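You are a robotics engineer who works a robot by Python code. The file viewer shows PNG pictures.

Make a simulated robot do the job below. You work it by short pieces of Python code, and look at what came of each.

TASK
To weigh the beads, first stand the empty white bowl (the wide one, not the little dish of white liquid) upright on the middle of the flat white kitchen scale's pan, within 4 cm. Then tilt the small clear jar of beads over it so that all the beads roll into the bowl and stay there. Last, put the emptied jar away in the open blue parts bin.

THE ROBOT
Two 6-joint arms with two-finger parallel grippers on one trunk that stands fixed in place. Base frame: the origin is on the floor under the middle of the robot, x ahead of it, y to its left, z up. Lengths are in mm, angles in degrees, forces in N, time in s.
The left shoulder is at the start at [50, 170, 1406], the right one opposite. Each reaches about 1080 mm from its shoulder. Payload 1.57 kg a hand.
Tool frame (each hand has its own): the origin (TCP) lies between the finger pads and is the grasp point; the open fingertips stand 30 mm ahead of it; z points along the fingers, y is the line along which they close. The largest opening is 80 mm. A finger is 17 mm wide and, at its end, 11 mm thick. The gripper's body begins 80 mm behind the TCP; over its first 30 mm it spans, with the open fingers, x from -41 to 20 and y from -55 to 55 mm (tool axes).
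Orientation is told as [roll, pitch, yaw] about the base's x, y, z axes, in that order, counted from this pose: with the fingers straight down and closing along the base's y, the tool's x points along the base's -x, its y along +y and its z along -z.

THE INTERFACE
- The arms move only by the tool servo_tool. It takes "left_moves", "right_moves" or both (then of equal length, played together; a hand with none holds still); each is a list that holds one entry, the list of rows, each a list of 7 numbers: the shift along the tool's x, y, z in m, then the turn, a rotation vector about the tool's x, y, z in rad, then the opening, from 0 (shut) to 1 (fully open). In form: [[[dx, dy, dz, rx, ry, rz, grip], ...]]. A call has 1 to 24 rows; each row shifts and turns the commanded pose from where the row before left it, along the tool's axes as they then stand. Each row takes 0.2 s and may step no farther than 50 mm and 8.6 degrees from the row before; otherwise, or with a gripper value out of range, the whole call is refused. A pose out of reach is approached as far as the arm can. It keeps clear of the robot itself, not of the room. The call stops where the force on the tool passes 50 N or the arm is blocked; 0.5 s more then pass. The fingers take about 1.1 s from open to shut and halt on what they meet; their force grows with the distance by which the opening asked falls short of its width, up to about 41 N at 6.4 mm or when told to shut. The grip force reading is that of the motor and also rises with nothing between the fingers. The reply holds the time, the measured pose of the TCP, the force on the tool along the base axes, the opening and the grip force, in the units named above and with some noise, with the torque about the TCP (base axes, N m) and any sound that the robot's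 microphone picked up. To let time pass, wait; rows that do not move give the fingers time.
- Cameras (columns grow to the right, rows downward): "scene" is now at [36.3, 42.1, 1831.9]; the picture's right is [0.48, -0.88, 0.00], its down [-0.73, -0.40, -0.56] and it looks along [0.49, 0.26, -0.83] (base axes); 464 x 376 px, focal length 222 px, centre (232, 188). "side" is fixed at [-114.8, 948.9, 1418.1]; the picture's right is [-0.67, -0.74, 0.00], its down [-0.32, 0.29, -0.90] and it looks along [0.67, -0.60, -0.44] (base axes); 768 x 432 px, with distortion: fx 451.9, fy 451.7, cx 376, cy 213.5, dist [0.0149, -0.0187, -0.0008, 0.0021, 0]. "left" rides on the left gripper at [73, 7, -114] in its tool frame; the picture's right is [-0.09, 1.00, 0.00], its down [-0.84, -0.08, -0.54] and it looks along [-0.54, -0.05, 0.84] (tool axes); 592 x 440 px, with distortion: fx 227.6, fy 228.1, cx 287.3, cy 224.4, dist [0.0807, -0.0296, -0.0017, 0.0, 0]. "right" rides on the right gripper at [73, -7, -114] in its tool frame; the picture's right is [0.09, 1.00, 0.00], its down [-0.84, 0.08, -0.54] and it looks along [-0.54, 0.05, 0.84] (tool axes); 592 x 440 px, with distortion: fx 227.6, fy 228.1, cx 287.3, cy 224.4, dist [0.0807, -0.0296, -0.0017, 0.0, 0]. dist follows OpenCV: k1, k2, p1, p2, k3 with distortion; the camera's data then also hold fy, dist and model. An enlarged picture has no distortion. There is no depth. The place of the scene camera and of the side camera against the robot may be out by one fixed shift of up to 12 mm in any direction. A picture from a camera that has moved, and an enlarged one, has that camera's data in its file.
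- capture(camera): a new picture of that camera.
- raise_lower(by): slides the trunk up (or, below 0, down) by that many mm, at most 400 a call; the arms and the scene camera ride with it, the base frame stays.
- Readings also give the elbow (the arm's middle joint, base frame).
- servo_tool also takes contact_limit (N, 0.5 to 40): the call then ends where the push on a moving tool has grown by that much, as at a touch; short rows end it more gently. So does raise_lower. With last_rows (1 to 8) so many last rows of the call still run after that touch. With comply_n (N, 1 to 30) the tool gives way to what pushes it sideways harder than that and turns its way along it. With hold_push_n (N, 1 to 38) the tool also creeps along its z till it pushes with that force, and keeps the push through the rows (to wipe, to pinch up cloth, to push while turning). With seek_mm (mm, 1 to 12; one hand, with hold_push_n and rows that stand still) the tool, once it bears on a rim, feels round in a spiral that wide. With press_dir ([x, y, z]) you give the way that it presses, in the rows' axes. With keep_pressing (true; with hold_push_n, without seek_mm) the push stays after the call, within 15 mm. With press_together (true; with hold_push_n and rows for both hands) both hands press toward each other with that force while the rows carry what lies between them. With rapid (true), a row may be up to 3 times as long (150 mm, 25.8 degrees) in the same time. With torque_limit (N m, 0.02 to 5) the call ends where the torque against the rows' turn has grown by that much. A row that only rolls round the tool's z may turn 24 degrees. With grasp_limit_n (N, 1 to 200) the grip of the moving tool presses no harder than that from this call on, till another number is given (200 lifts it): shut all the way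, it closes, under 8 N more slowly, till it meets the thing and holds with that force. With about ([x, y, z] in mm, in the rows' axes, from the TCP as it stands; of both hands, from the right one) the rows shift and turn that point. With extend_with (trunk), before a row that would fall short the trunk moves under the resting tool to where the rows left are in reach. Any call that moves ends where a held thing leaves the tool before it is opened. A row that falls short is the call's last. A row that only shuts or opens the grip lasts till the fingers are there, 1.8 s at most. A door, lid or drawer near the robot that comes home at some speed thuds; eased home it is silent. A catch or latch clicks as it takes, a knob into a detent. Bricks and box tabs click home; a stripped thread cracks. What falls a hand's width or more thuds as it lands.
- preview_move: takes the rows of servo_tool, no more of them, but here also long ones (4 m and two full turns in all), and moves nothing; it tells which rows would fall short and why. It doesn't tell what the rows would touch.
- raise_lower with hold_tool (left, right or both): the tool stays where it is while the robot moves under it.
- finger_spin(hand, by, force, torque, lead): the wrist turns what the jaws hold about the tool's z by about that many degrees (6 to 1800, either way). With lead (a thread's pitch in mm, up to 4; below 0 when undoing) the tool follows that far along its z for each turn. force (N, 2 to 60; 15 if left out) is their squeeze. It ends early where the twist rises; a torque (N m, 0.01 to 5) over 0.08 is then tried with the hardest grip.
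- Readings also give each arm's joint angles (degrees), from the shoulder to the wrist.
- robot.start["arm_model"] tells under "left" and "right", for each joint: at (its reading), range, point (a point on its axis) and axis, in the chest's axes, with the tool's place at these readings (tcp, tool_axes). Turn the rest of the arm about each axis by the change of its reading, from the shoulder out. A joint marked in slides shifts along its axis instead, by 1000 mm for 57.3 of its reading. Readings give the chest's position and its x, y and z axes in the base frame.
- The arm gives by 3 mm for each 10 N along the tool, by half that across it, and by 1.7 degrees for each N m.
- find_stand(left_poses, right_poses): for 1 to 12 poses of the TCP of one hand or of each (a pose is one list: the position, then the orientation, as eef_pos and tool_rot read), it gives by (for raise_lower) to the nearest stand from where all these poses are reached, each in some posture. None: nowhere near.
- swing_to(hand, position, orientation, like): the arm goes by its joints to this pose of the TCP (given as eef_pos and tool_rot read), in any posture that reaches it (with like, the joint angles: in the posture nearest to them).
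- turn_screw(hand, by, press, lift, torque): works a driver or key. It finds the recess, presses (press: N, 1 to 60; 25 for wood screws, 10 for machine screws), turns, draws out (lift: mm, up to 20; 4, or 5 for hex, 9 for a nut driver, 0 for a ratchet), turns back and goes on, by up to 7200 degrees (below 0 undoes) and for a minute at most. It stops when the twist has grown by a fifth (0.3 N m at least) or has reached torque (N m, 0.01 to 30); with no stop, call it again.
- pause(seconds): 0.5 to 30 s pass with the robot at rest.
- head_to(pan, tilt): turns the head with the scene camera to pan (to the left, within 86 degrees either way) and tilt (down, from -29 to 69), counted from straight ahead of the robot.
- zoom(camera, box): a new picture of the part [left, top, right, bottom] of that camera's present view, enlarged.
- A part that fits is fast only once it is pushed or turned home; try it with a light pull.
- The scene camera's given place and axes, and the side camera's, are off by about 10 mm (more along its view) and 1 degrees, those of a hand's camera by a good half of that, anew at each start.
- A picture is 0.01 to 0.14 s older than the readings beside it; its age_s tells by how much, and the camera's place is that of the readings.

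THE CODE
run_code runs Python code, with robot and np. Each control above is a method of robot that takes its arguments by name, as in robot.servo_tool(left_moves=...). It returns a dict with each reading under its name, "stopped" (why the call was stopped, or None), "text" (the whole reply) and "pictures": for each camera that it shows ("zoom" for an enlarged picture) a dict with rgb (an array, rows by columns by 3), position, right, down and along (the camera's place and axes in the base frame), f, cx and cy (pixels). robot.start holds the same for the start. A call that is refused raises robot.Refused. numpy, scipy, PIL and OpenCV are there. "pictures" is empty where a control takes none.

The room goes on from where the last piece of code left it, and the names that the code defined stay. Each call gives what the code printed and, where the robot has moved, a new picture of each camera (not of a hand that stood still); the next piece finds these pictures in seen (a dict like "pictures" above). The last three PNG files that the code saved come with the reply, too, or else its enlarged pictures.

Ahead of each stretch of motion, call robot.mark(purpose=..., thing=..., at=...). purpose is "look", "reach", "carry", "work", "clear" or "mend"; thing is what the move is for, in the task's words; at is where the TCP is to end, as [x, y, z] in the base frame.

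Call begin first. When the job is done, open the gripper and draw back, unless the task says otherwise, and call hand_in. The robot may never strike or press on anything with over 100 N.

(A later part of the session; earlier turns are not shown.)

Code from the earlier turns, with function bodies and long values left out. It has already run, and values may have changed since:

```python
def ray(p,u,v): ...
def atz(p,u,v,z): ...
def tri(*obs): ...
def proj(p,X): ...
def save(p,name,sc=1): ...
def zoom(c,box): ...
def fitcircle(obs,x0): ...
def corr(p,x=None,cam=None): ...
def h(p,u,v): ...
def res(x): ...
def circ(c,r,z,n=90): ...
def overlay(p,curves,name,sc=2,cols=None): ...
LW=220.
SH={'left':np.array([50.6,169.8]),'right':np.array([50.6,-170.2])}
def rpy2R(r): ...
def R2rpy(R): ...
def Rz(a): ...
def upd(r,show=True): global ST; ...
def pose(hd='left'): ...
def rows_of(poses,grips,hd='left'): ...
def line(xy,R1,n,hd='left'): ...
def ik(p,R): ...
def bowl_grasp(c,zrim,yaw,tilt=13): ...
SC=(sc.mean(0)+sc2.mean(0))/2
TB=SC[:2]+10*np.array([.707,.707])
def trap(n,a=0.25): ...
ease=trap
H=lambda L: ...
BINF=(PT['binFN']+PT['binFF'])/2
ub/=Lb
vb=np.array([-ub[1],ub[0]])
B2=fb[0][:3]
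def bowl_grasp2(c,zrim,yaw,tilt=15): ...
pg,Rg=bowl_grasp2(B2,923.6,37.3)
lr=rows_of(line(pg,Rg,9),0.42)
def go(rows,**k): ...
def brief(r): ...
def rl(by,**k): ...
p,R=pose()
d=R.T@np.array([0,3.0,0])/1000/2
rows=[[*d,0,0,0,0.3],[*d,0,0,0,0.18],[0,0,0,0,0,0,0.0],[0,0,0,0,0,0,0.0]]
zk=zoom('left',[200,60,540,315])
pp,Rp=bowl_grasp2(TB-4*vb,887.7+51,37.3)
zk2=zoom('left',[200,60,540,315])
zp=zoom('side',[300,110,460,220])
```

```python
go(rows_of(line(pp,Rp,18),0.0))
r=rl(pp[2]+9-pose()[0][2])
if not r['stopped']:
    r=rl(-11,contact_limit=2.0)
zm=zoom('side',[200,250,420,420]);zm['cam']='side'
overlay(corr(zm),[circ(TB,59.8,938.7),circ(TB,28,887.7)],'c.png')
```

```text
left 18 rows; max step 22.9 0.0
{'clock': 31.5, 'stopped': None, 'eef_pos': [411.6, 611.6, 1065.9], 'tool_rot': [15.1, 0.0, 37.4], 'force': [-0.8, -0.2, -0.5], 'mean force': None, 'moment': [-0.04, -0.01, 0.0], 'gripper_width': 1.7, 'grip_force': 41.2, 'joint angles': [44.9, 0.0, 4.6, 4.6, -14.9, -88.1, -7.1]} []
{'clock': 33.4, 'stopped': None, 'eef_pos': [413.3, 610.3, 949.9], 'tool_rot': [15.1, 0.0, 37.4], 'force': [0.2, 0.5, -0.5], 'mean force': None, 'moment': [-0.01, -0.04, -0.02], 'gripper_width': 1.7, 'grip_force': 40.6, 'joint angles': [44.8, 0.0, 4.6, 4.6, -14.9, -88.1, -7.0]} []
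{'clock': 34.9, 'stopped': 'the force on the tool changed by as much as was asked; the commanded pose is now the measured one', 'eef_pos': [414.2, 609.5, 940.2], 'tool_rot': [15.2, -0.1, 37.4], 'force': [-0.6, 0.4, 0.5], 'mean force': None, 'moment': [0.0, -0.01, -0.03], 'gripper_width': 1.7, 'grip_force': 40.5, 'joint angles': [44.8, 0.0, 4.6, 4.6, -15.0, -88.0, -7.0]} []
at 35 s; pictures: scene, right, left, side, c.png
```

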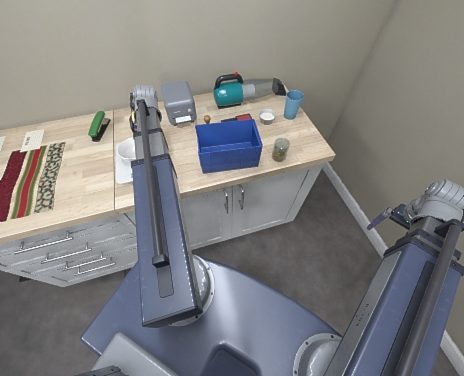

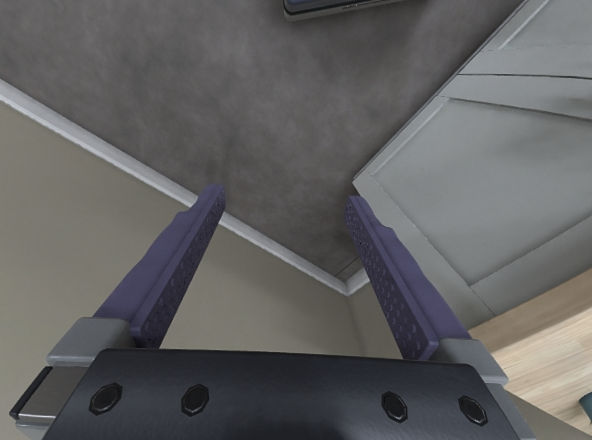

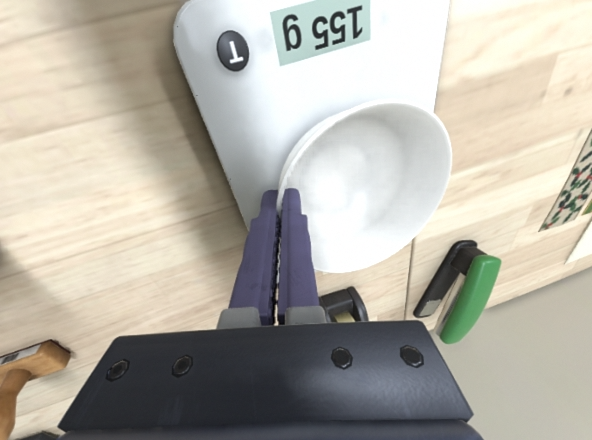

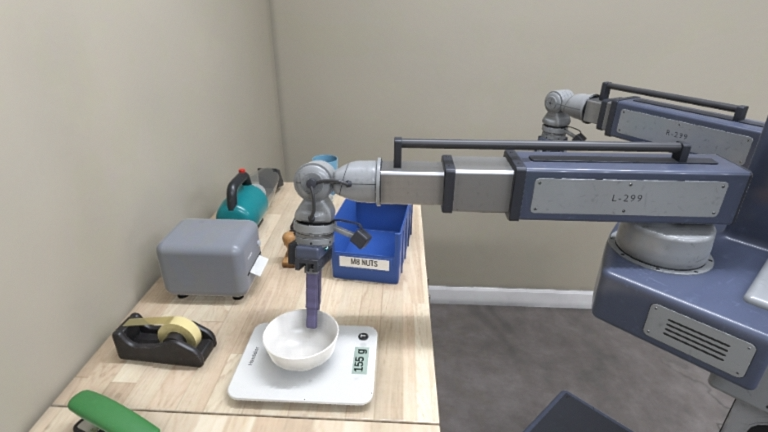

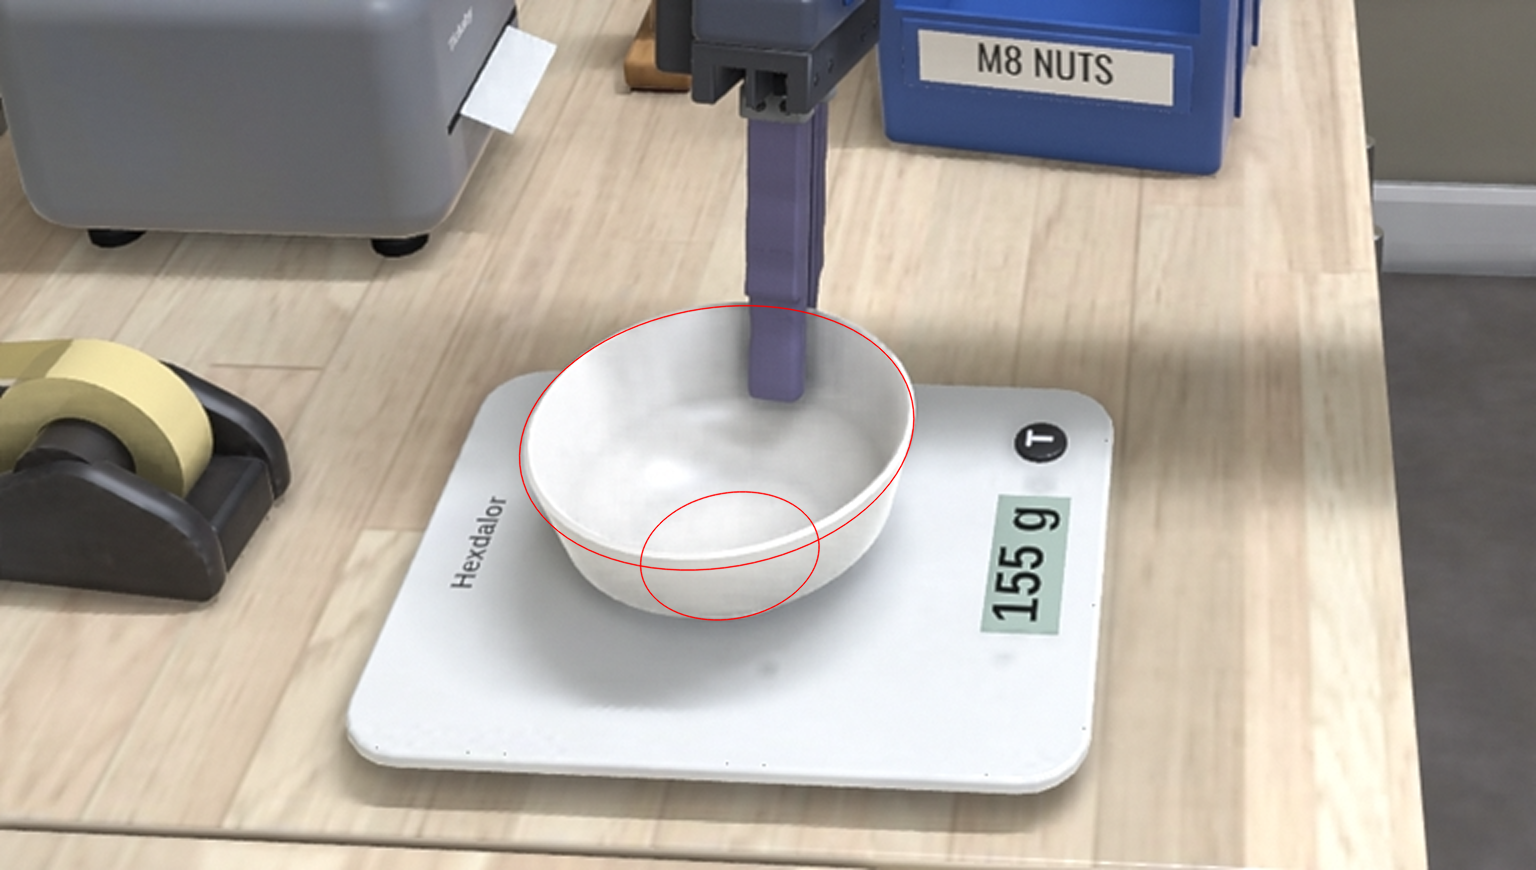

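```python
np.set_printoptions(suppress=True,linewidth=160)
def Rside(psi,beta,phi=0): return rpy2R([0,-(90-beta),psi])@Rz(phi)
AL=23;HG=59
JAR=np.array([662.5,149.5,955.])
Rj=Rside(35,AL);pj=np.r_[JAR[:2],869+HG];print(Rj.round(2),ik(pj,Rj))
ax_t=Rj.T@np.array([0,0,1.])
for phi in(0,-90,-155,90,155):
    R=Rside(5,15,phi);a=R@ax_t;print(phi,ik(np.r_[TB,995],R),a.round(2),np.degrees(np.arccos(a[2])).round())
PB=np.r_[BINF[:2]+66*ub,872.5+HG];RB=Rside(-52.7,AL);print(PB,ik(PB,RB))
print(robot.find_stand(left_poses=[[*map(float,pj),*map(float,R2rpy(Rj))]])['text'],robot.find_stand(left_poses=[[*map(float,PB),*map(float,R2rpy(RB))]])['text'])
```

```text
[[-0.32 -0.57  0.75]
 [-0.22  0.82  0.53]
 [-0.92  0.   -0.39]] [ -17.   466.4  -61.7  -55.5   73.  1014. ]
0 [  76.1  485.9   74.2  -71.7  -84.9 1051.9] [-0.14 -0.01  0.99] 8.0
-90 [  76.1  485.9   74.2  -71.7    5.1 1051.9] [-0.46  0.88  0.1 ] 84.0
-155 [  76.1  485.9   74.2  -71.7   70.1 1051.9] [-0.62  0.34 -0.7 ] 135.0
90 [  76.1  485.9   74.2  -71.7 -174.9 1051.9] [-0.3  -0.95  0.1 ] 84.0
155 [  76.1  485.9   74.2  -71.7  120.1 1051.9] [-0.56 -0.44 -0.7 ] 135.0
[534.33126919 374.75609596 931.5       ] [  45.4  514.1   66.8  -97.4  -93.2 1017.5]
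by: None by: None
at 35 s; pictures: scene, side
```

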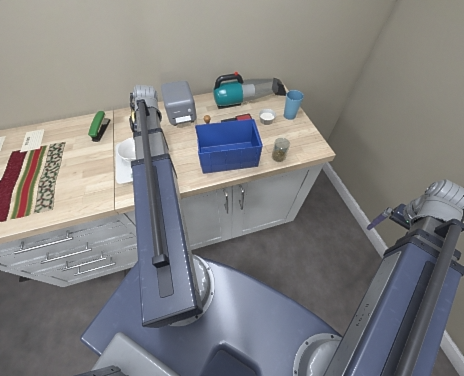

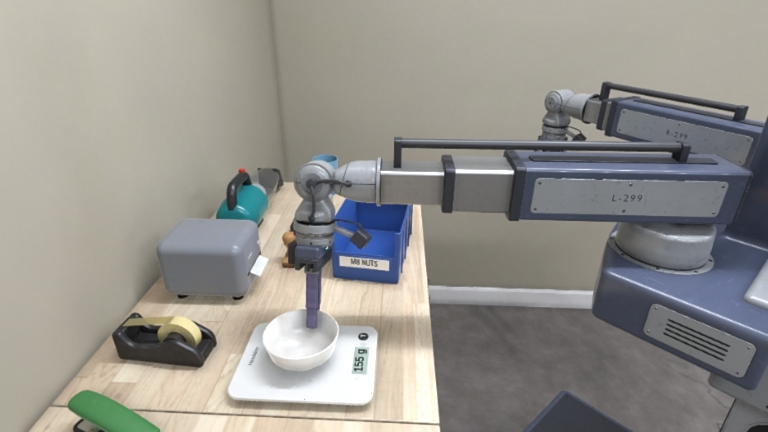

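```python
def fk(j1,r,R,wz):
    w=np.r_[SH['left']+r*np.array([np.cos(np.radians(j1)),np.sin(np.radians(j1))]),wz]
    return w+LW*R[:,2],R
def carry(p0,a0,p1,a1,n,wz,dip=0):
    k0=ik(p0,Rside(*a0));k1=ik(p1,Rside(*a1));out=[]
    for t in ease(n):
        R=Rside(*(np.array(a0)+(np.array(a1)-a0)*t));k=k0+(k1-k0)*t
        out.append(fk(k[0],k[1]-dip*np.sin(np.pi*t),R,wz))
    out[-1]=(np.r_[p1[:2],out[-1][0][2]],out[-1][1])
    return out
wz=ik(*pose())[5]
P1=line(pj,Rj,16)
for q in P1: print(q[0].round(),ik(*q))
print(robot.preview_move(left_moves=[rows_of(P1,1.0)])['text'])
P2=carry(pj,(35,AL,0),np.r_[TB+[20,-40],0],(5,15,-20),24,wz,30)
P3=[fk(76,450,Rside(5,15,f),wz) for f in(-60,-110,-160,-100,-40)]
P4=carry(np.r_[TB+[20,-40],0],(5,15,-20),PB,(-52.7,AL,0),4,wz)
print(robot.preview_move(left_moves=[rows_of(P1[3::4]+P2[2::3]+P3+P4,1.0)])['text'])
```

```text
[418. 603. 940.] [  44.   554.2  -14.8  -87.2   -6.3 1152.5]
[428. 583. 940.] [  42.1  538.   -14.   -84.9   -4.2 1152.5]
[444. 554. 941.] [  39.1  515.   -13.2  -81.4   -1.  1152.5]
[463. 520. 943.] [  35.3  490.1  -12.9  -77.3    3.2 1152.5]
[482. 485. 948.] [  30.9  467.6  -13.4  -73.1    7.9 1152.5]
[501. 450. 954.] [  26.2  448.5  -14.7  -69.    13.2 1152.5]
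[519. 415. 962.] [  21.2  433.4  -17.1  -65.2   19.1 1152.5]
[538. 380. 971.] [  15.9  422.5  -20.6  -61.8   25.7 1152.5]
[557. 344. 982.] [  10.4  416.3  -25.2  -58.9   32.9 1152.5]
[576. 309. 994.] [   4.9  415.   -30.8  -56.7   40.5 1152.5]
[ 595.  274. 1008.] [  -0.5  418.4  -37.1  -55.3   48.2 1152.5]
[ 614.  239. 1023.] [  -5.6  426.6  -43.9  -54.6   55.8 1152.5]
[ 633.  205. 1039.] [ -10.3  438.8  -50.8  -54.6   62.9 1152.5]
[ 648.  176. 1053.] [ -14.   452.2  -56.6  -55.    68.4 1152.5]
[ 659.  156. 1063.] [ -16.3  462.5  -60.4  -55.3   71.9 1152.5]
[ 662.  150. 1067.] [ -17.   466.4  -61.7  -55.5   73.  1152.5]
left 16 rows; max step 42.6 5.2
every row is in reach
left 21 rows; max step 167.6 60.0
left hand would fall short: row 2, 6 (row 2: the arm can't take that pose from this posture; short by 132.0 mm and 17.0 degrees; another posture of the arm reaches the last pose; with extend_with the robot looks for a place from which the rows are in reach)
at 35 s; pictures: scene, side
```

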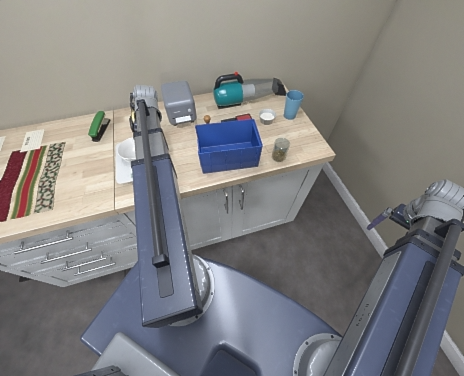

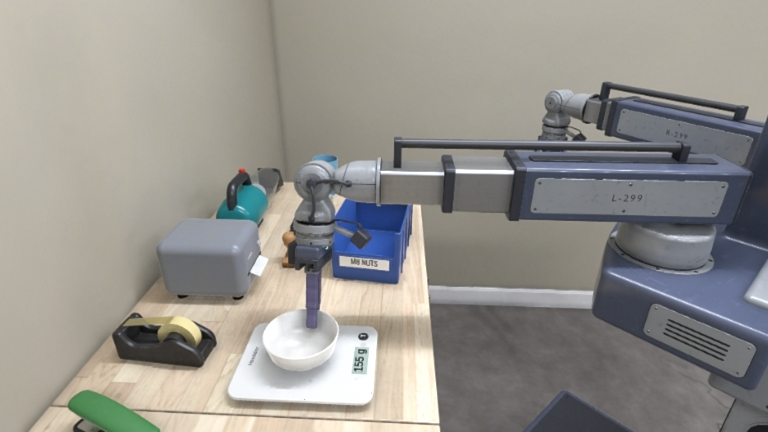

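```python
p,R=pose()
robot.mark(purpose='clear',thing='empty white bowl',at=[float(p[0]),float(p[1]),float(p[2]+100)])
go([[0,0,0,0,0,0,0.42]])
r=rl(100)
robot.mark(purpose='reach',thing='small clear jar of beads',at=[round(float(x),1) for x in pj])
go(rows_of(line(pj,Rj,16),np.minimum(1,np.linspace(0.47,1.3,16))))
r=rl(pj[2]+55-pose()[0][2])
zq=zoom('left',[140,0,440,225]);zq['cam']='left'
overlay(corr(zq),[circ(JAR,29.6,955),circ(JAR,29,869)],'a.png')
zm=zoom('side',[200,270,420,420]);zm['cam']='side'
overlay(corr(zm),[circ(TB,59.8,938.7),circ(TB,28,887.7)],'c.png')
```

```text
{'clock': 36.1, 'stopped': None, 'eef_pos': [413.9, 609.0, 940.2], 'tool_rot': [15.2, 0.0, 37.4], 'force': [0.1, 0.2, 0.1], 'mean force': [0.03, 0.21, 0.08], 'moment': [0.01, 0.03, -0.02], 'gripper_width': 33.8, 'grip_force': 0.1, 'joint angles': [44.8, 0.0, 4.6, 4.6, -15.0, -88.1, -7.0]} []
{'clock': 37.9, 'stopped': None, 'eef_pos': [413.8, 610.8, 1039.9], 'tool_rot': [15.2, 0.0, 37.4], 'force': [-0.1, -0.2, -0.6], 'mean force': None, 'moment': [0.01, -0.03, 0.02], 'gripper_width': 33.8, 'grip_force': 0.0, 'joint angles': [44.7, 0.0, 4.6, 4.6, -15.0, -88.1, -7.0]} []
left 16 rows; max step 42.7 5.2
{'clock': 42.1, 'stopped': None, 'eef_pos': [662.8, 151.6, 1168.0], 'tool_rot': [-0.2, -67.2, 35.2], 'force': [0.1, -0.3, -0.4], 'mean force': None, 'moment': [0.01, 0.02, 0.0], 'gripper_width': 77.5, 'grip_force': 0.1, 'joint angles': [-16.8, 0.0, 1.9, 1.9, -61.8, -55.1, 73.1]} []
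{'clock': 44.8, 'stopped': None, 'eef_pos': [662.8, 151.1, 982.8], 'tool_rot': [-0.2, -67.1, 35.1], 'force': [0.1, -0.5, -1.1], 'mean force': None, 'moment': [-0.03, 0.01, -0.01], 'gripper_width': 77.5, 'grip_force': 0.0, 'joint angles': [-16.8, 0.0, 1.9, 1.9, -61.7, -55.1, 73.0]} []
at 45 s; pictures: scene, right, left, side, a.png, c.png
```

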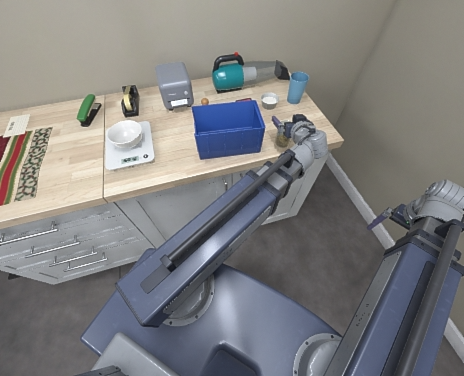

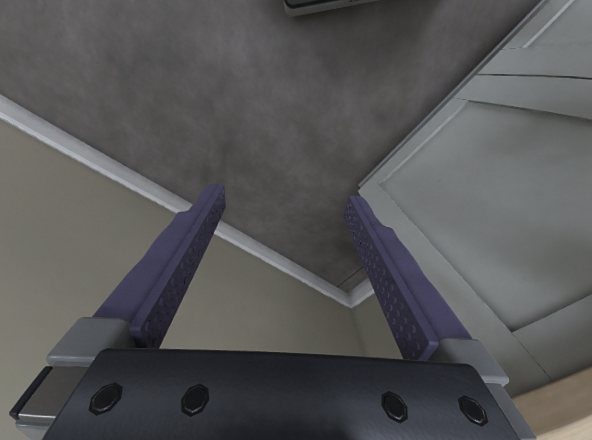

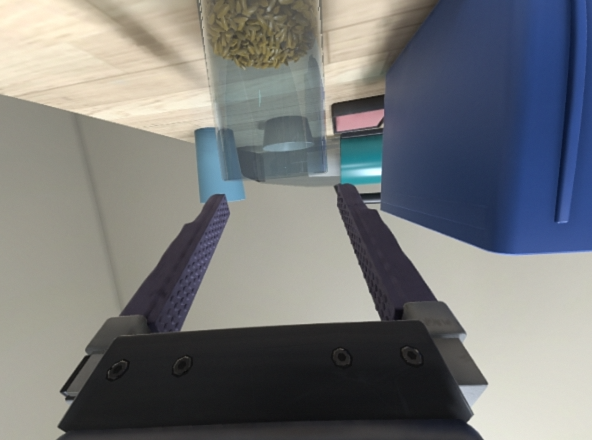

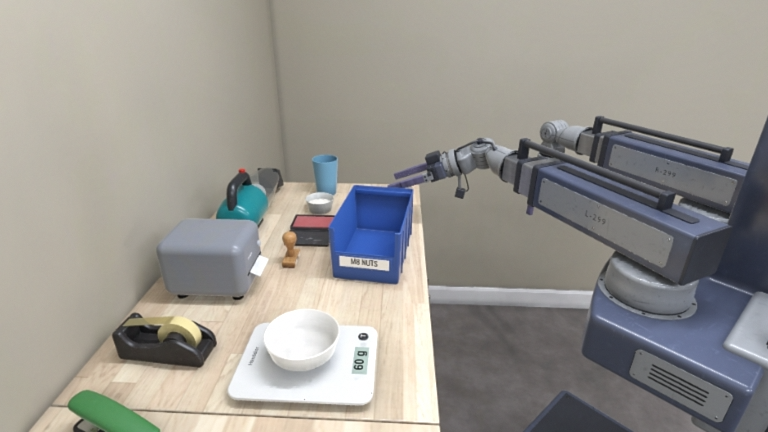

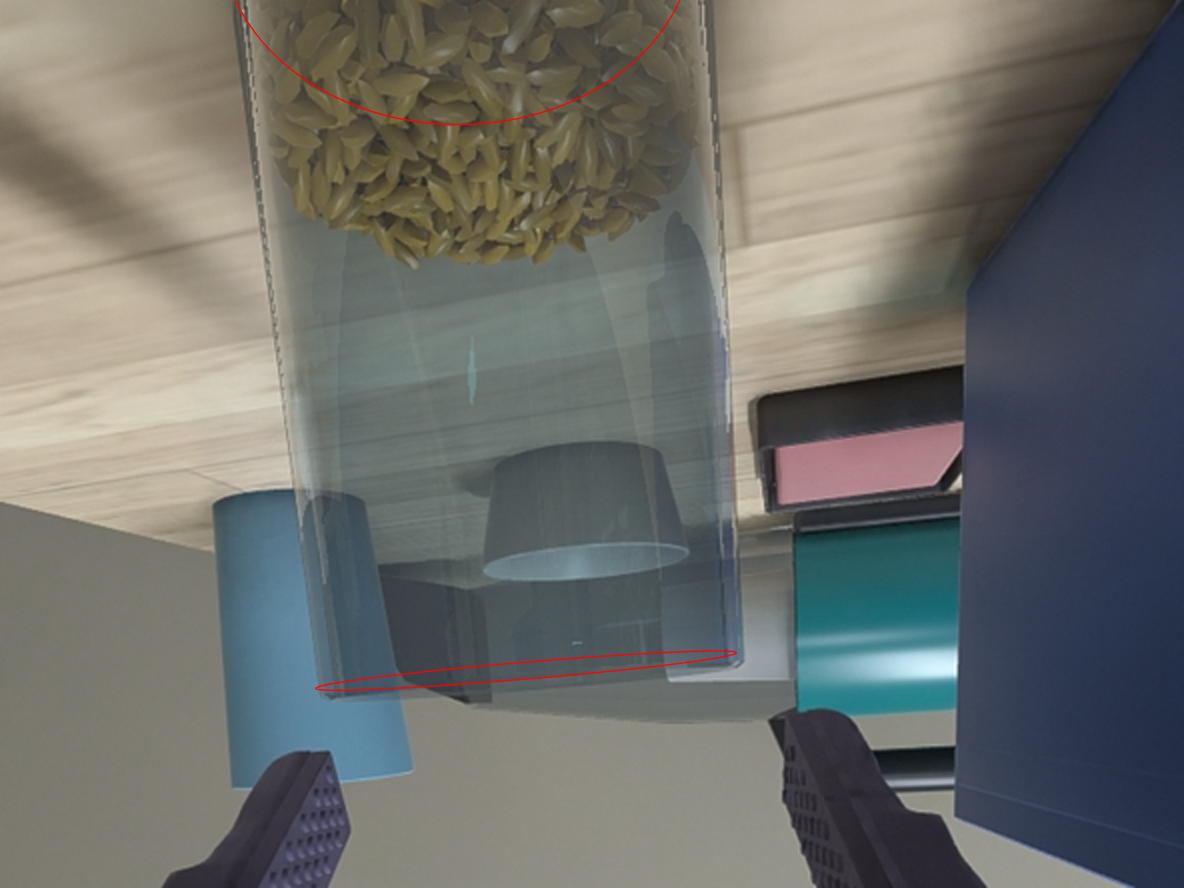

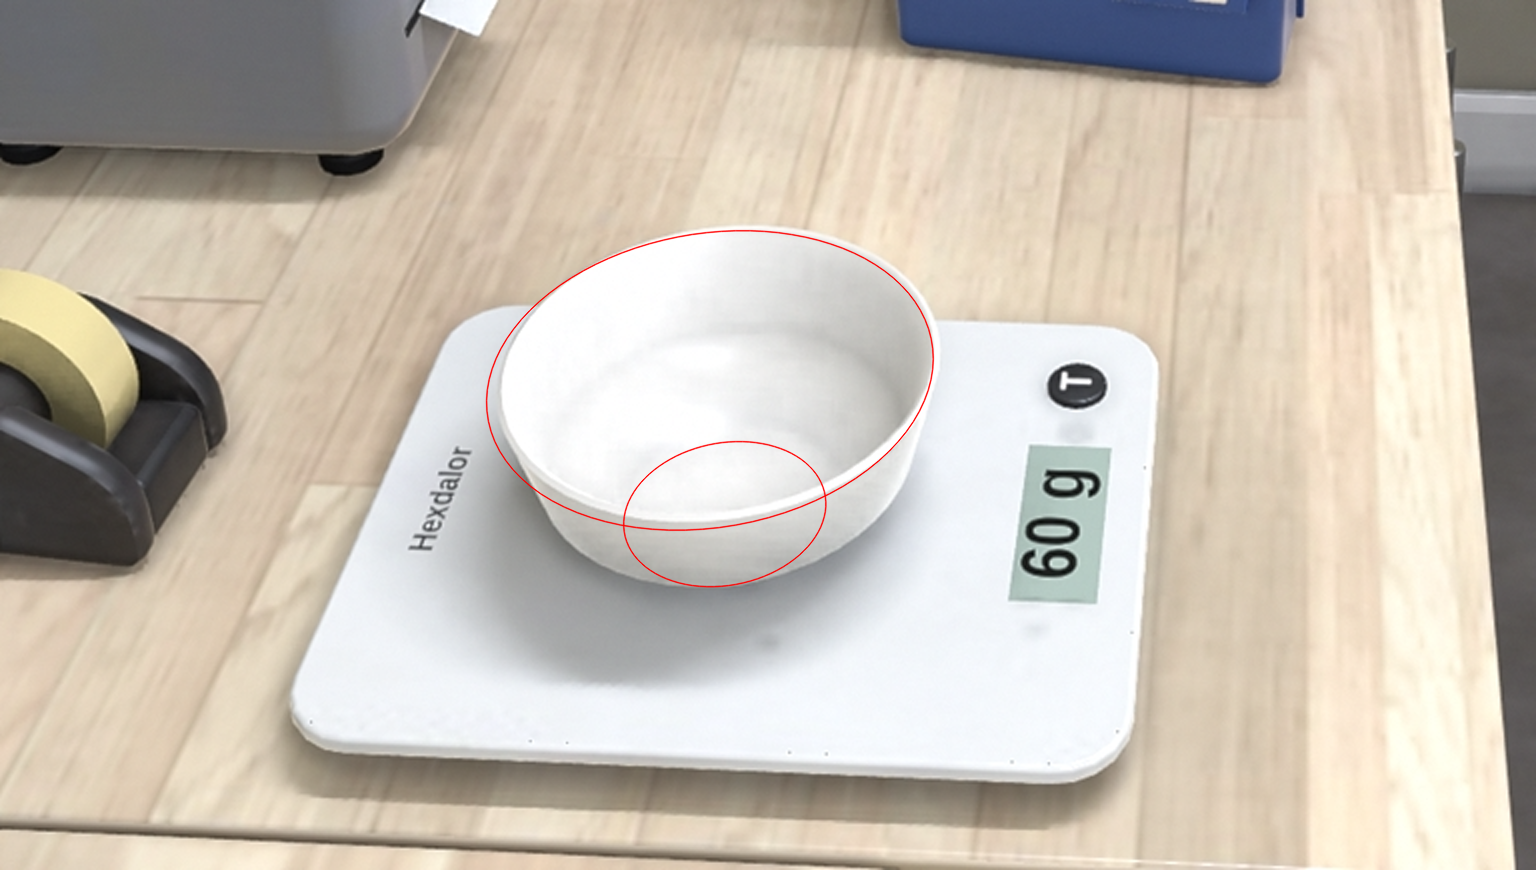

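```python
r=rl(-54.5)
zq=zoom('left',[130,60,450,300]);zq['cam']='left'
overlay(corr(zq),[circ(JAR,29.6,956),circ(JAR,29,869)],'a.png')
if not r['stopped'] and np.linalg.norm(r['left_force'])<3:
    go([[0,0,0,0,0,0,0.0],[0,0,0,0,0,0,0.0]])
zr=zoom('left',[130,60,450,300]);zr['cam']='left'
overlay(corr(zr),[circ(JAR,29.6,956),circ(JAR,29,869)],'b.png')
zsb=zoom('scene',[90,100,165,161]);zsb['cam']='scene';overlay(corr(zsb),[circ(TB,59.8,938.7)],'c.png')
```

```text
{'clock': 45.9, 'stopped': None, 'eef_pos': [661.8, 150.0, 927.2], 'tool_rot': [-0.2, -67.2, 34.9], 'force': [-0.6, -1.6, 0.3], 'mean force': None, 'moment': [0.01, 0.03, 0.02], 'gripper_width': 77.5, 'grip_force': 0.2, 'joint angles': [-16.8, 0.0, 1.9, 1.9, -61.8, -55.1, 73.0]} []
{'clock': 47.0, 'stopped': None, 'eef_pos': [662.4, 151.1, 928.7], 'tool_rot': [0.2, -67.3, 35.0], 'force': [0.3, 0.0, 0.2], 'mean force': [0.12, 0.02, -0.14], 'moment': [-0.02, 0.0, 0.0], 'gripper_width': 57.9, 'grip_force': 39.0, 'joint angles': [-16.9, 0.0, 1.9, 1.9, -62.0, -55.5, 73.3]} []
at 47 s; pictures: scene, right, left, side, a.png, b.png, c.png
```

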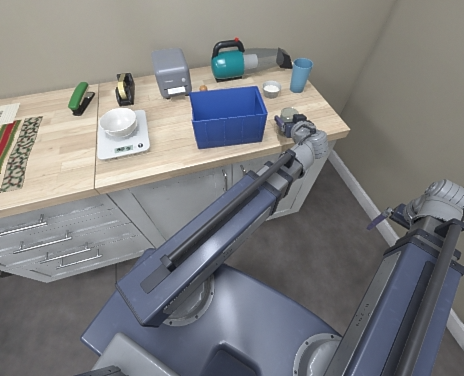

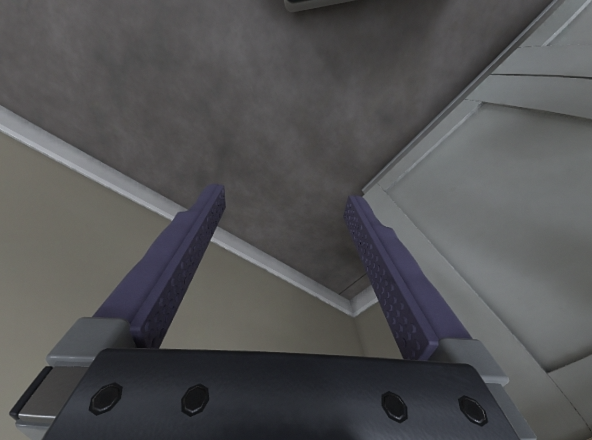

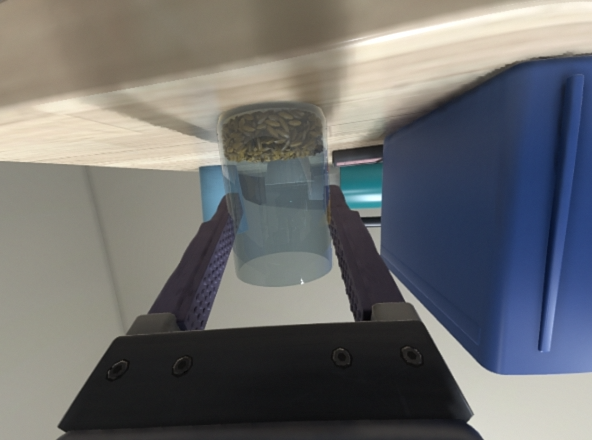

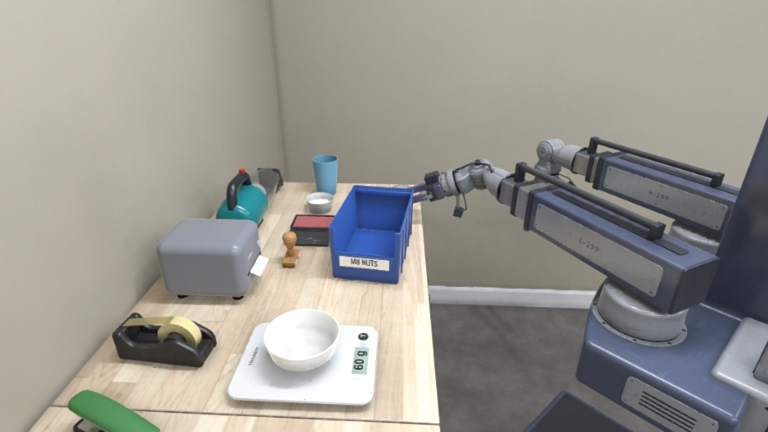

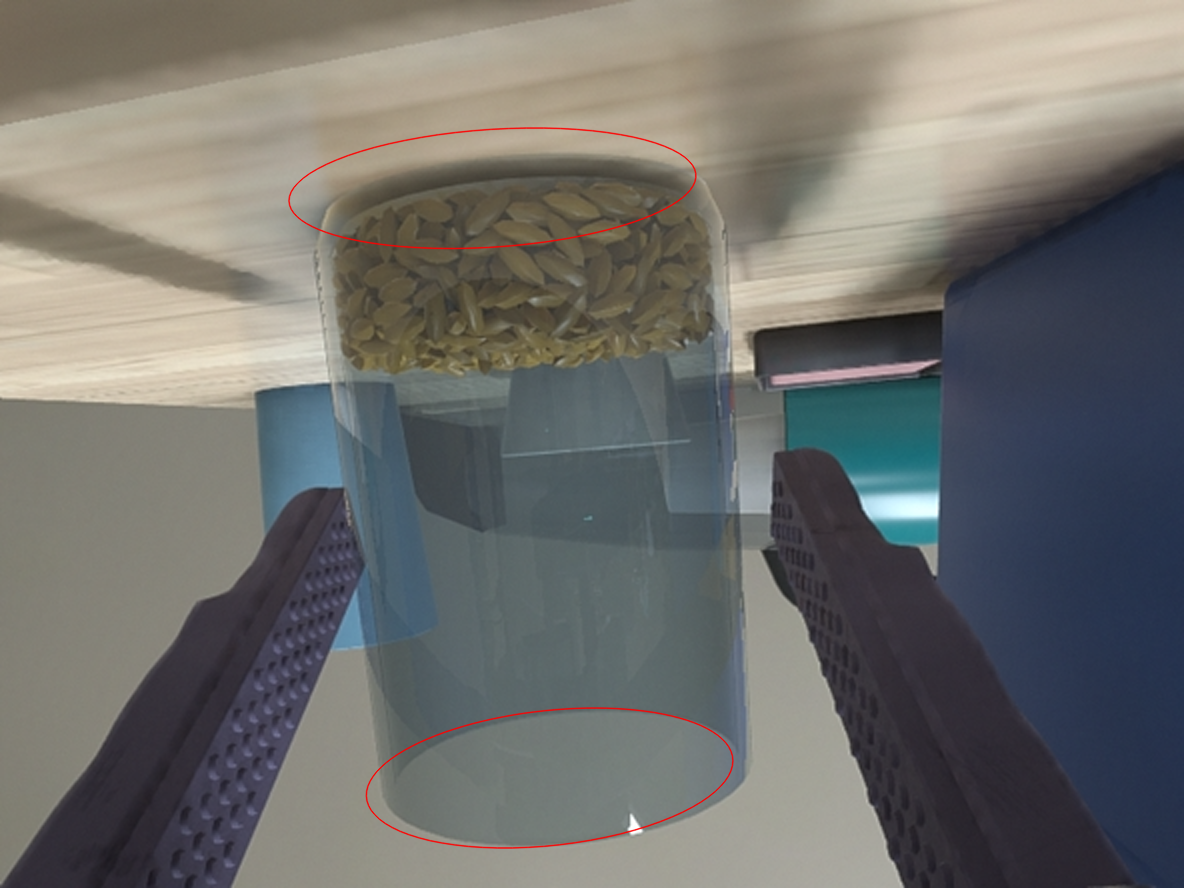

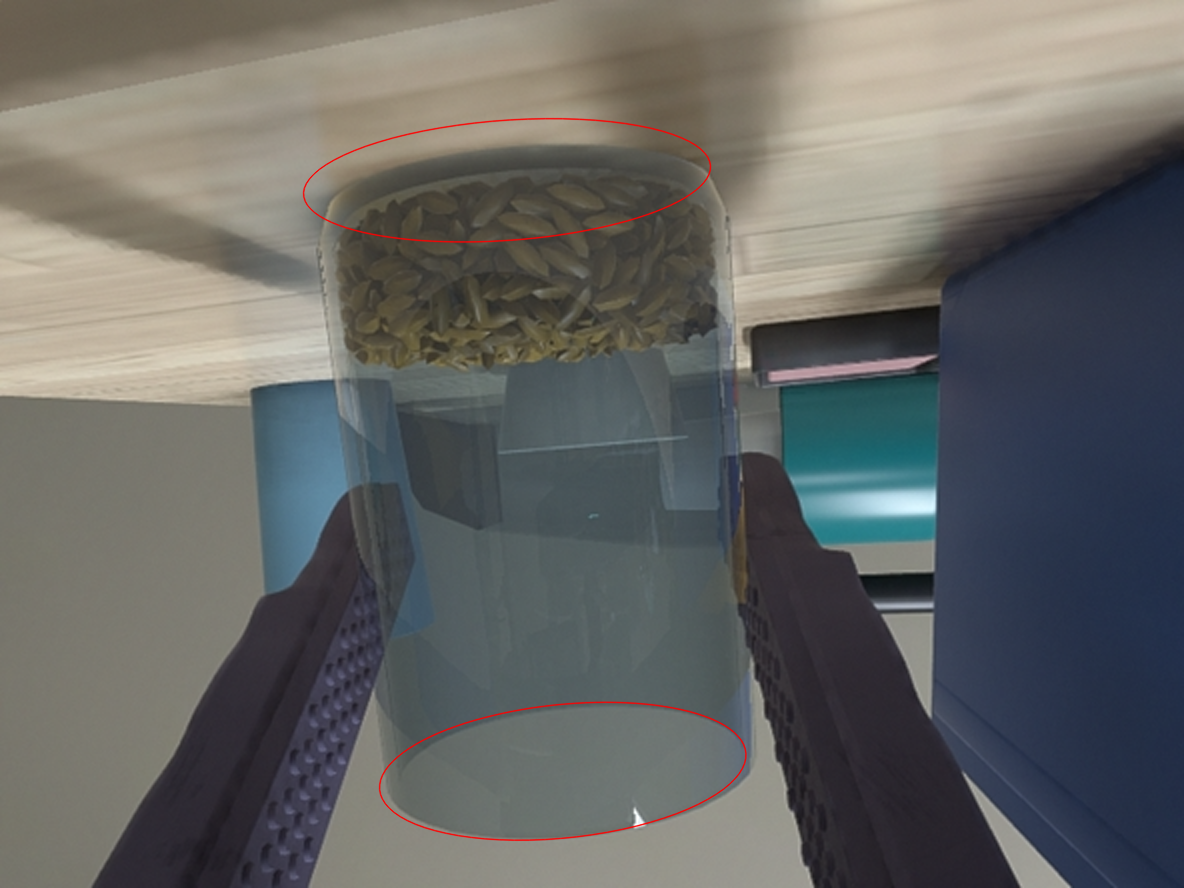

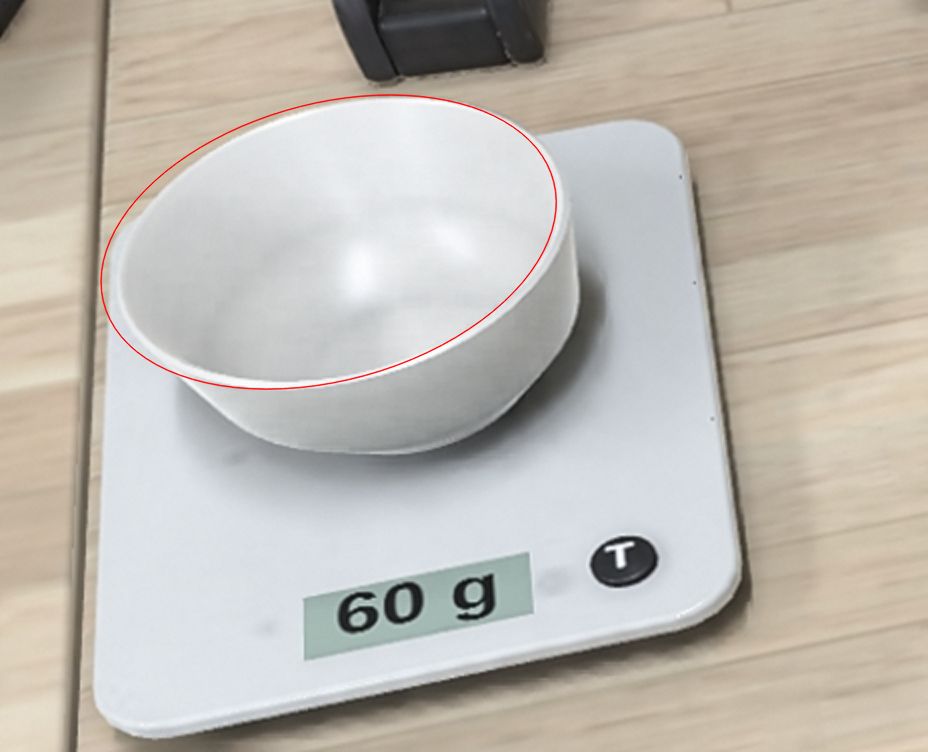

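```python
b_zm=H([(497,395),(560,288),(750,225),(880,258),(940,350),(860,473),(685,523),(550,489)])
b_sb=H([(110,285),(200,155),(400,96),(520,125),(570,205),(480,328),(280,388),(160,363)])
fb=fitcircle([(corr(zm),b_zm),(corr(zsb),b_sb)],[380,657,939,59]);print(fb,np.linalg.norm(fb[0][:2]-SC[:2]))
B3=fb[0][:3].copy()
pJ,RJ=pose();ax_t=RJ.T@np.array([0,0,1.]);M_=27.5;HG=59.
e1=np.array([0,1.,0]);e2=np.cross(ax_t,e1)
def jar_ring(hh,rr=29.8,n=48):
    th=np.linspace(0,2*np.pi,n+1);return ax_t*hh+rr*(np.outer(np.cos(th),e1)+np.outer(np.sin(th),e2))
def box(x,y,z,st=4):
    g=np.meshgrid(*[np.linspace(a,b,max(2,int(abs(b-a)/st)+1)) for a,b in(x,y,z)]);return np.stack([q.ravel() for q in g],1)
camM=np.array([[-0.09,1,0],[-0.84,-0.08,-0.54],[-0.54,-0.05,0.84]])
parts={'jar':np.vstack([jar_ring(hh) for hh in np.linspace(-HG,M_,30)]),
'fing':np.vstack([box((-8.5,8.5),(sg*29,sg*40),(0,30)) for sg in(1,-1)]+[box((-10,10),(sg*29,sg*44),(-85,0)) for sg in(1,-1)]),
'body':np.vstack([box((-41,20),(-45,45),(-125,-80),6),box((-36,36),(-36,36),(-230,-120),9)]),
'cam':box((-15,15),(-15,15),(-31,0),5)@camM+[73,7,-114]}
from scipy.spatial import cKDTree
env=np.vstack([circ(B3,r_,z_,180) for r_,z_ in zip(np.linspace(60,53,8),np.linspace(B3[2],B3[2]-27,8))])
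T=cKDTree(env)
def pour_pose(phi,z,psi=5,beta=15):
    R=Rside(psi,beta,phi);a=R@ax_t;th=np.degrees(np.arccos(a[2]));hd=a[:2]/np.linalg.norm(a[:2])
    dn=np.array([0,0,-1.])+a*a[2];dn/=np.linalg.norm(dn);lip=a*M_+dn*28
    so=np.interp(th,[55,90,115,135],[22,12,10,4])
    p=np.r_[B3[:2]-so*hd-lip[:2],z]
    return p,R,th,p+lip
ZP=B3[2]+53
for phi in(-55,-65,-75,-85,-95,-105,-115,-125,-135,-145,-155,-165):
    p,R,th,lip=pour_pose(phi,ZP)
    print(phi,round(th),p.round(),(lip-B3).round(),{k:(round(T.query(v@R.T+p)[0].min()),round((v@R.T+p)[:,2].min())) for k,v in parts.items()},ik(p,R))
```

```text
(array([380.1, 656.9, 938.6,  59.9]), np.float64(0.52)) 8.880949088011352
-55 52 [403. 601. 992.] [  8. -20.  48.] {'jar': (13, 932), 'fing': (10, 947), 'body': (38, 966), 'cam': (93, 950)} [  71.1  435.7   73.7  -67.   -28.5 1048.5]
-65 62 [403. 604. 992.] [  8. -19.  41.] {'jar': (16, 937), 'fing': (7, 945), 'body': (39, 965), 'cam': (99, 963)} [  71.3  438.6   73.7  -67.2  -18.5 1048.5]
-75 71 [402. 609. 992.] [  7. -16.  36.] {'jar': (18, 944), 'fing': (6, 944), 'body': (38, 965), 'cam': (103, 976)} [  71.7  443.1   73.7  -67.5   -8.6 1048.5]
-85 80 [401. 615. 992.] [  7. -13.  30.] {'jar': (20, 952), 'fing': (6, 945), 'body': (35, 967), 'cam': (106, 990)} [  72.   448.3   73.8  -67.9    1.3 1048.5]
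-95 89 [399. 621. 992.] [  6. -11.  26.] {'jar': (23, 961), 'fing': (7, 945), 'body': (30, 966), 'cam': (109, 1004)} [  72.5  454.1   73.8  -68.3   11.1 1048.5]
-105 98 [398. 627. 992.] [  6. -10.  22.] {'jar': (26, 958), 'fing': (9, 944), 'body': (27, 960), 'cam': (113, 1018)} [  72.8  459.2   73.9  -68.6   21.  1048.5]
-115 106 [397. 633. 992.] [ 6. -9. 18.] {'jar': (30, 955), 'fing': (12, 945), 'body': (25, 956), 'cam': (117, 1029)} [  73.2  464.3   73.9  -68.9   30.9 1048.5]
-125 114 [395. 639. 992.] [ 6. -8. 16.] {'jar': (34, 953), 'fing': (14, 947), 'body': (26, 954), 'cam': (122, 1039)} [  73.6  469.4   73.9  -69.3   40.8 1048.5]
-135 122 [392. 645. 992.] [ 6. -6. 15.] {'jar': (38, 952), 'fing': (18, 951), 'body': (28, 954), 'cam': (127, 1049)} [  74.2  474.9   74.   -69.9   50.6 1048.5]
-145 129 [388. 651. 992.] [ 5. -4. 14.] {'jar': (42, 951), 'fing': (23, 955), 'body': (32, 955), 'cam': (133, 1058)} [  74.9  479.4   74.1  -70.6   60.4 1048.5]
-155 135 [383. 655. 992.] [ 4. -2. 14.] {'jar': (40, 951), 'fing': (27, 960), 'body': (37, 958), 'cam': (138, 1066)} [  75.5  482.3   74.1  -71.2   70.2 1048.5]
-165 140 [381. 657. 992.] [ 4. -1. 14.] {'jar': (40, 951), 'fing': (32, 966), 'body': (42, 963), 'cam': (143, 1073)} [  75.8  483.1   74.2  -71.5   80.1 1048.5]
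at 47 s; pictures: none, as the robot has not moved
```

```python
ZP=B3[2]+55
p1,R1,th,lip=pour_pose(-50,ZP);print(p1,th,{k:round(T.query(v@R1.T+p1)[0].min()) for k,v in parts.items()})
robot.mark(purpose='carry',thing='small clear jar of beads',at=[round(float(x),1) for x in p1])
r=rl(150)
assert not r['stopped'] and r['left_gripper_width']>55
zr2=zoom('left',[130,60,450,300]);save(zr2,'a.png')
p0,Rr0=pose();k0=ik(p0,Rr0);k1=ik(p1,R1);n=24;P2=[]
late=np.r_[np.zeros(13),trap(11,0.35)]
for t,u in zip(trap(n),late):
    R=Rside(35+(5-35)*t,22.8+(15-22.8)*u,-50*u);k=k0+(k1-k0)*t
    P2.append(fk(k[0],k[1]-28*np.sin(np.pi*t),R,k0[5]))
P2[-1]=(np.r_[p1[:2],P2[-1][0][2]],R1)
for q in P2[::2]: print(q[0].round(),ik(*q))
lr=rows_of(P2,0.0);print(robot.preview_move(left_moves=[lr])['text'])
```

```text
[403.25381688 600.27039421 993.6       ] 47.803705424027235 {'jar': 12, 'fing': 14, 'body': 39, 'cam': 90}
{'clock': 49.3, 'stopped': None, 'eef_pos': [662.9, 149.9, 1078.2], 'tool_rot': [0.2, -67.2, 35.0], 'force': [0.0, 0.3, -0.8], 'mean force': None, 'moment': [0.0, 0.01, 0.01], 'gripper_width': 57.9, 'grip_force': 39.5, 'joint angles': [-16.9, 0.0, 1.9, 1.9, -61.9, -55.6, 73.2]} []
[ 664.  154. 1078.] [ -16.4  466.3  -61.7  -54.7   72.7 1163.5]
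[ 670.  186. 1078.] [ -12.   460.3  -59.4  -49.5   69.  1163.5]
[ 674.  240. 1078.] [  -4.3  450.3  -53.7  -40.9   61.  1163.5]
[ 669.  299. 1078.] [   4.6  439.8  -42.9  -31.9   47.6 1163.5]
[ 654.  356. 1078.] [  13.6  431.2  -24.4  -25.2   26.6 1163.5]
[ 632.  407. 1078.] [  22.6  425.2    2.5  -22.8   -2.7 1163.5]
[ 603.  455. 1078.] [  31.5  422.    28.3  -26.1  -30.9 1163.5]
[ 568.  498. 1081.] [  40.5  421.6   46.3  -32.9  -46.5 1163.5]
[ 528.  536. 1087.] [  49.5  423.7   58.4  -41.6  -49.4 1163.5]
[ 481.  568. 1094.] [  58.4  427.7   66.2  -51.5  -46.6 1163.5]
[ 435.  590. 1101.] [  66.1  432.2   71.   -60.8  -40.3 1163.5]
[ 407.  599. 1106.] [  70.5  435.    73.4  -66.2  -34.4 1163.5]
left 24 rows; max step 30.3 5.9
every row is in reach
at 49 s; pictures: scene, right, left, side, a.png
```

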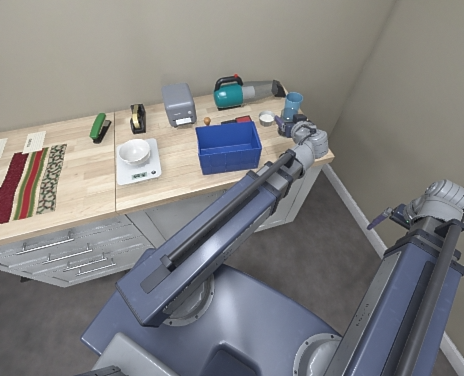

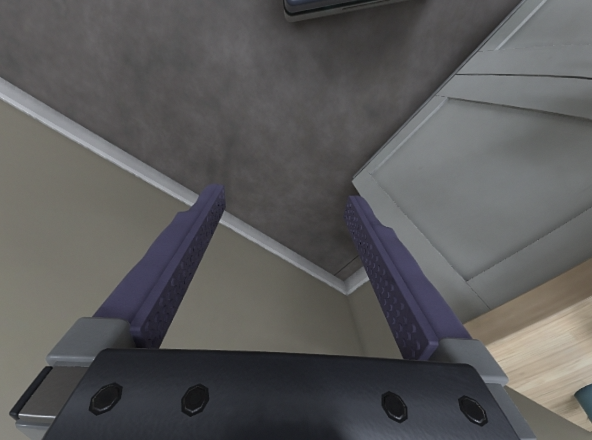

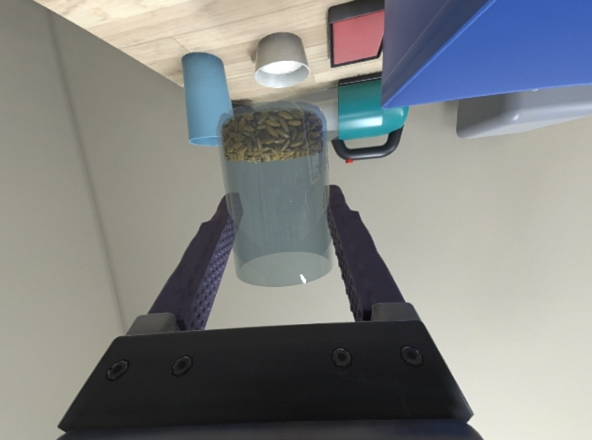

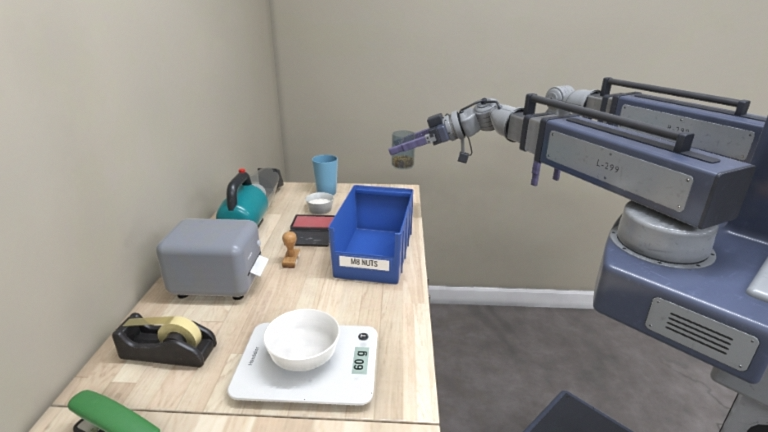

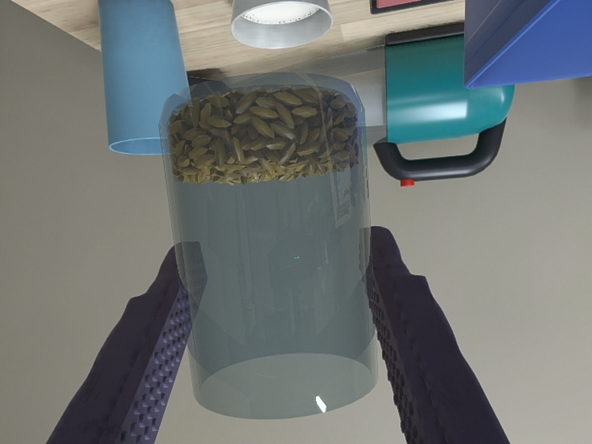

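```python
go(lr)
def jar_curves():
    p,R=pose();return [jar_ring(M_)@R.T+p,jar_ring(-HG)@R.T+p,circ(B3,59.9,B3[2])]
def look():
    a=zoom('side',[225,235,405,390]);a['cam']='side';overlay(corr(a),jar_curves(),'a.png')
    b=zoom('left',[130,40,560,362]);save(b,'b.png',2)
look()
```

```text
{'clock': 54.6, 'stopped': None, 'eef_pos': [424.4, 596.2, 1100.7], 'tool_rot': [-66.6, -44.6, 79.5], 'force': [0.7, -0.5, -1.2], 'mean force': None, 'moment': [0.04, 0.0, -0.02], 'gripper_width': 57.8, 'grip_force': 39.3, 'joint angles': [67.7, 0.0, 1.0, 1.0, 71.4, -62.5, -38.3]} []
at 55 s; pictures: scene, left, side, a.png, b.png
```

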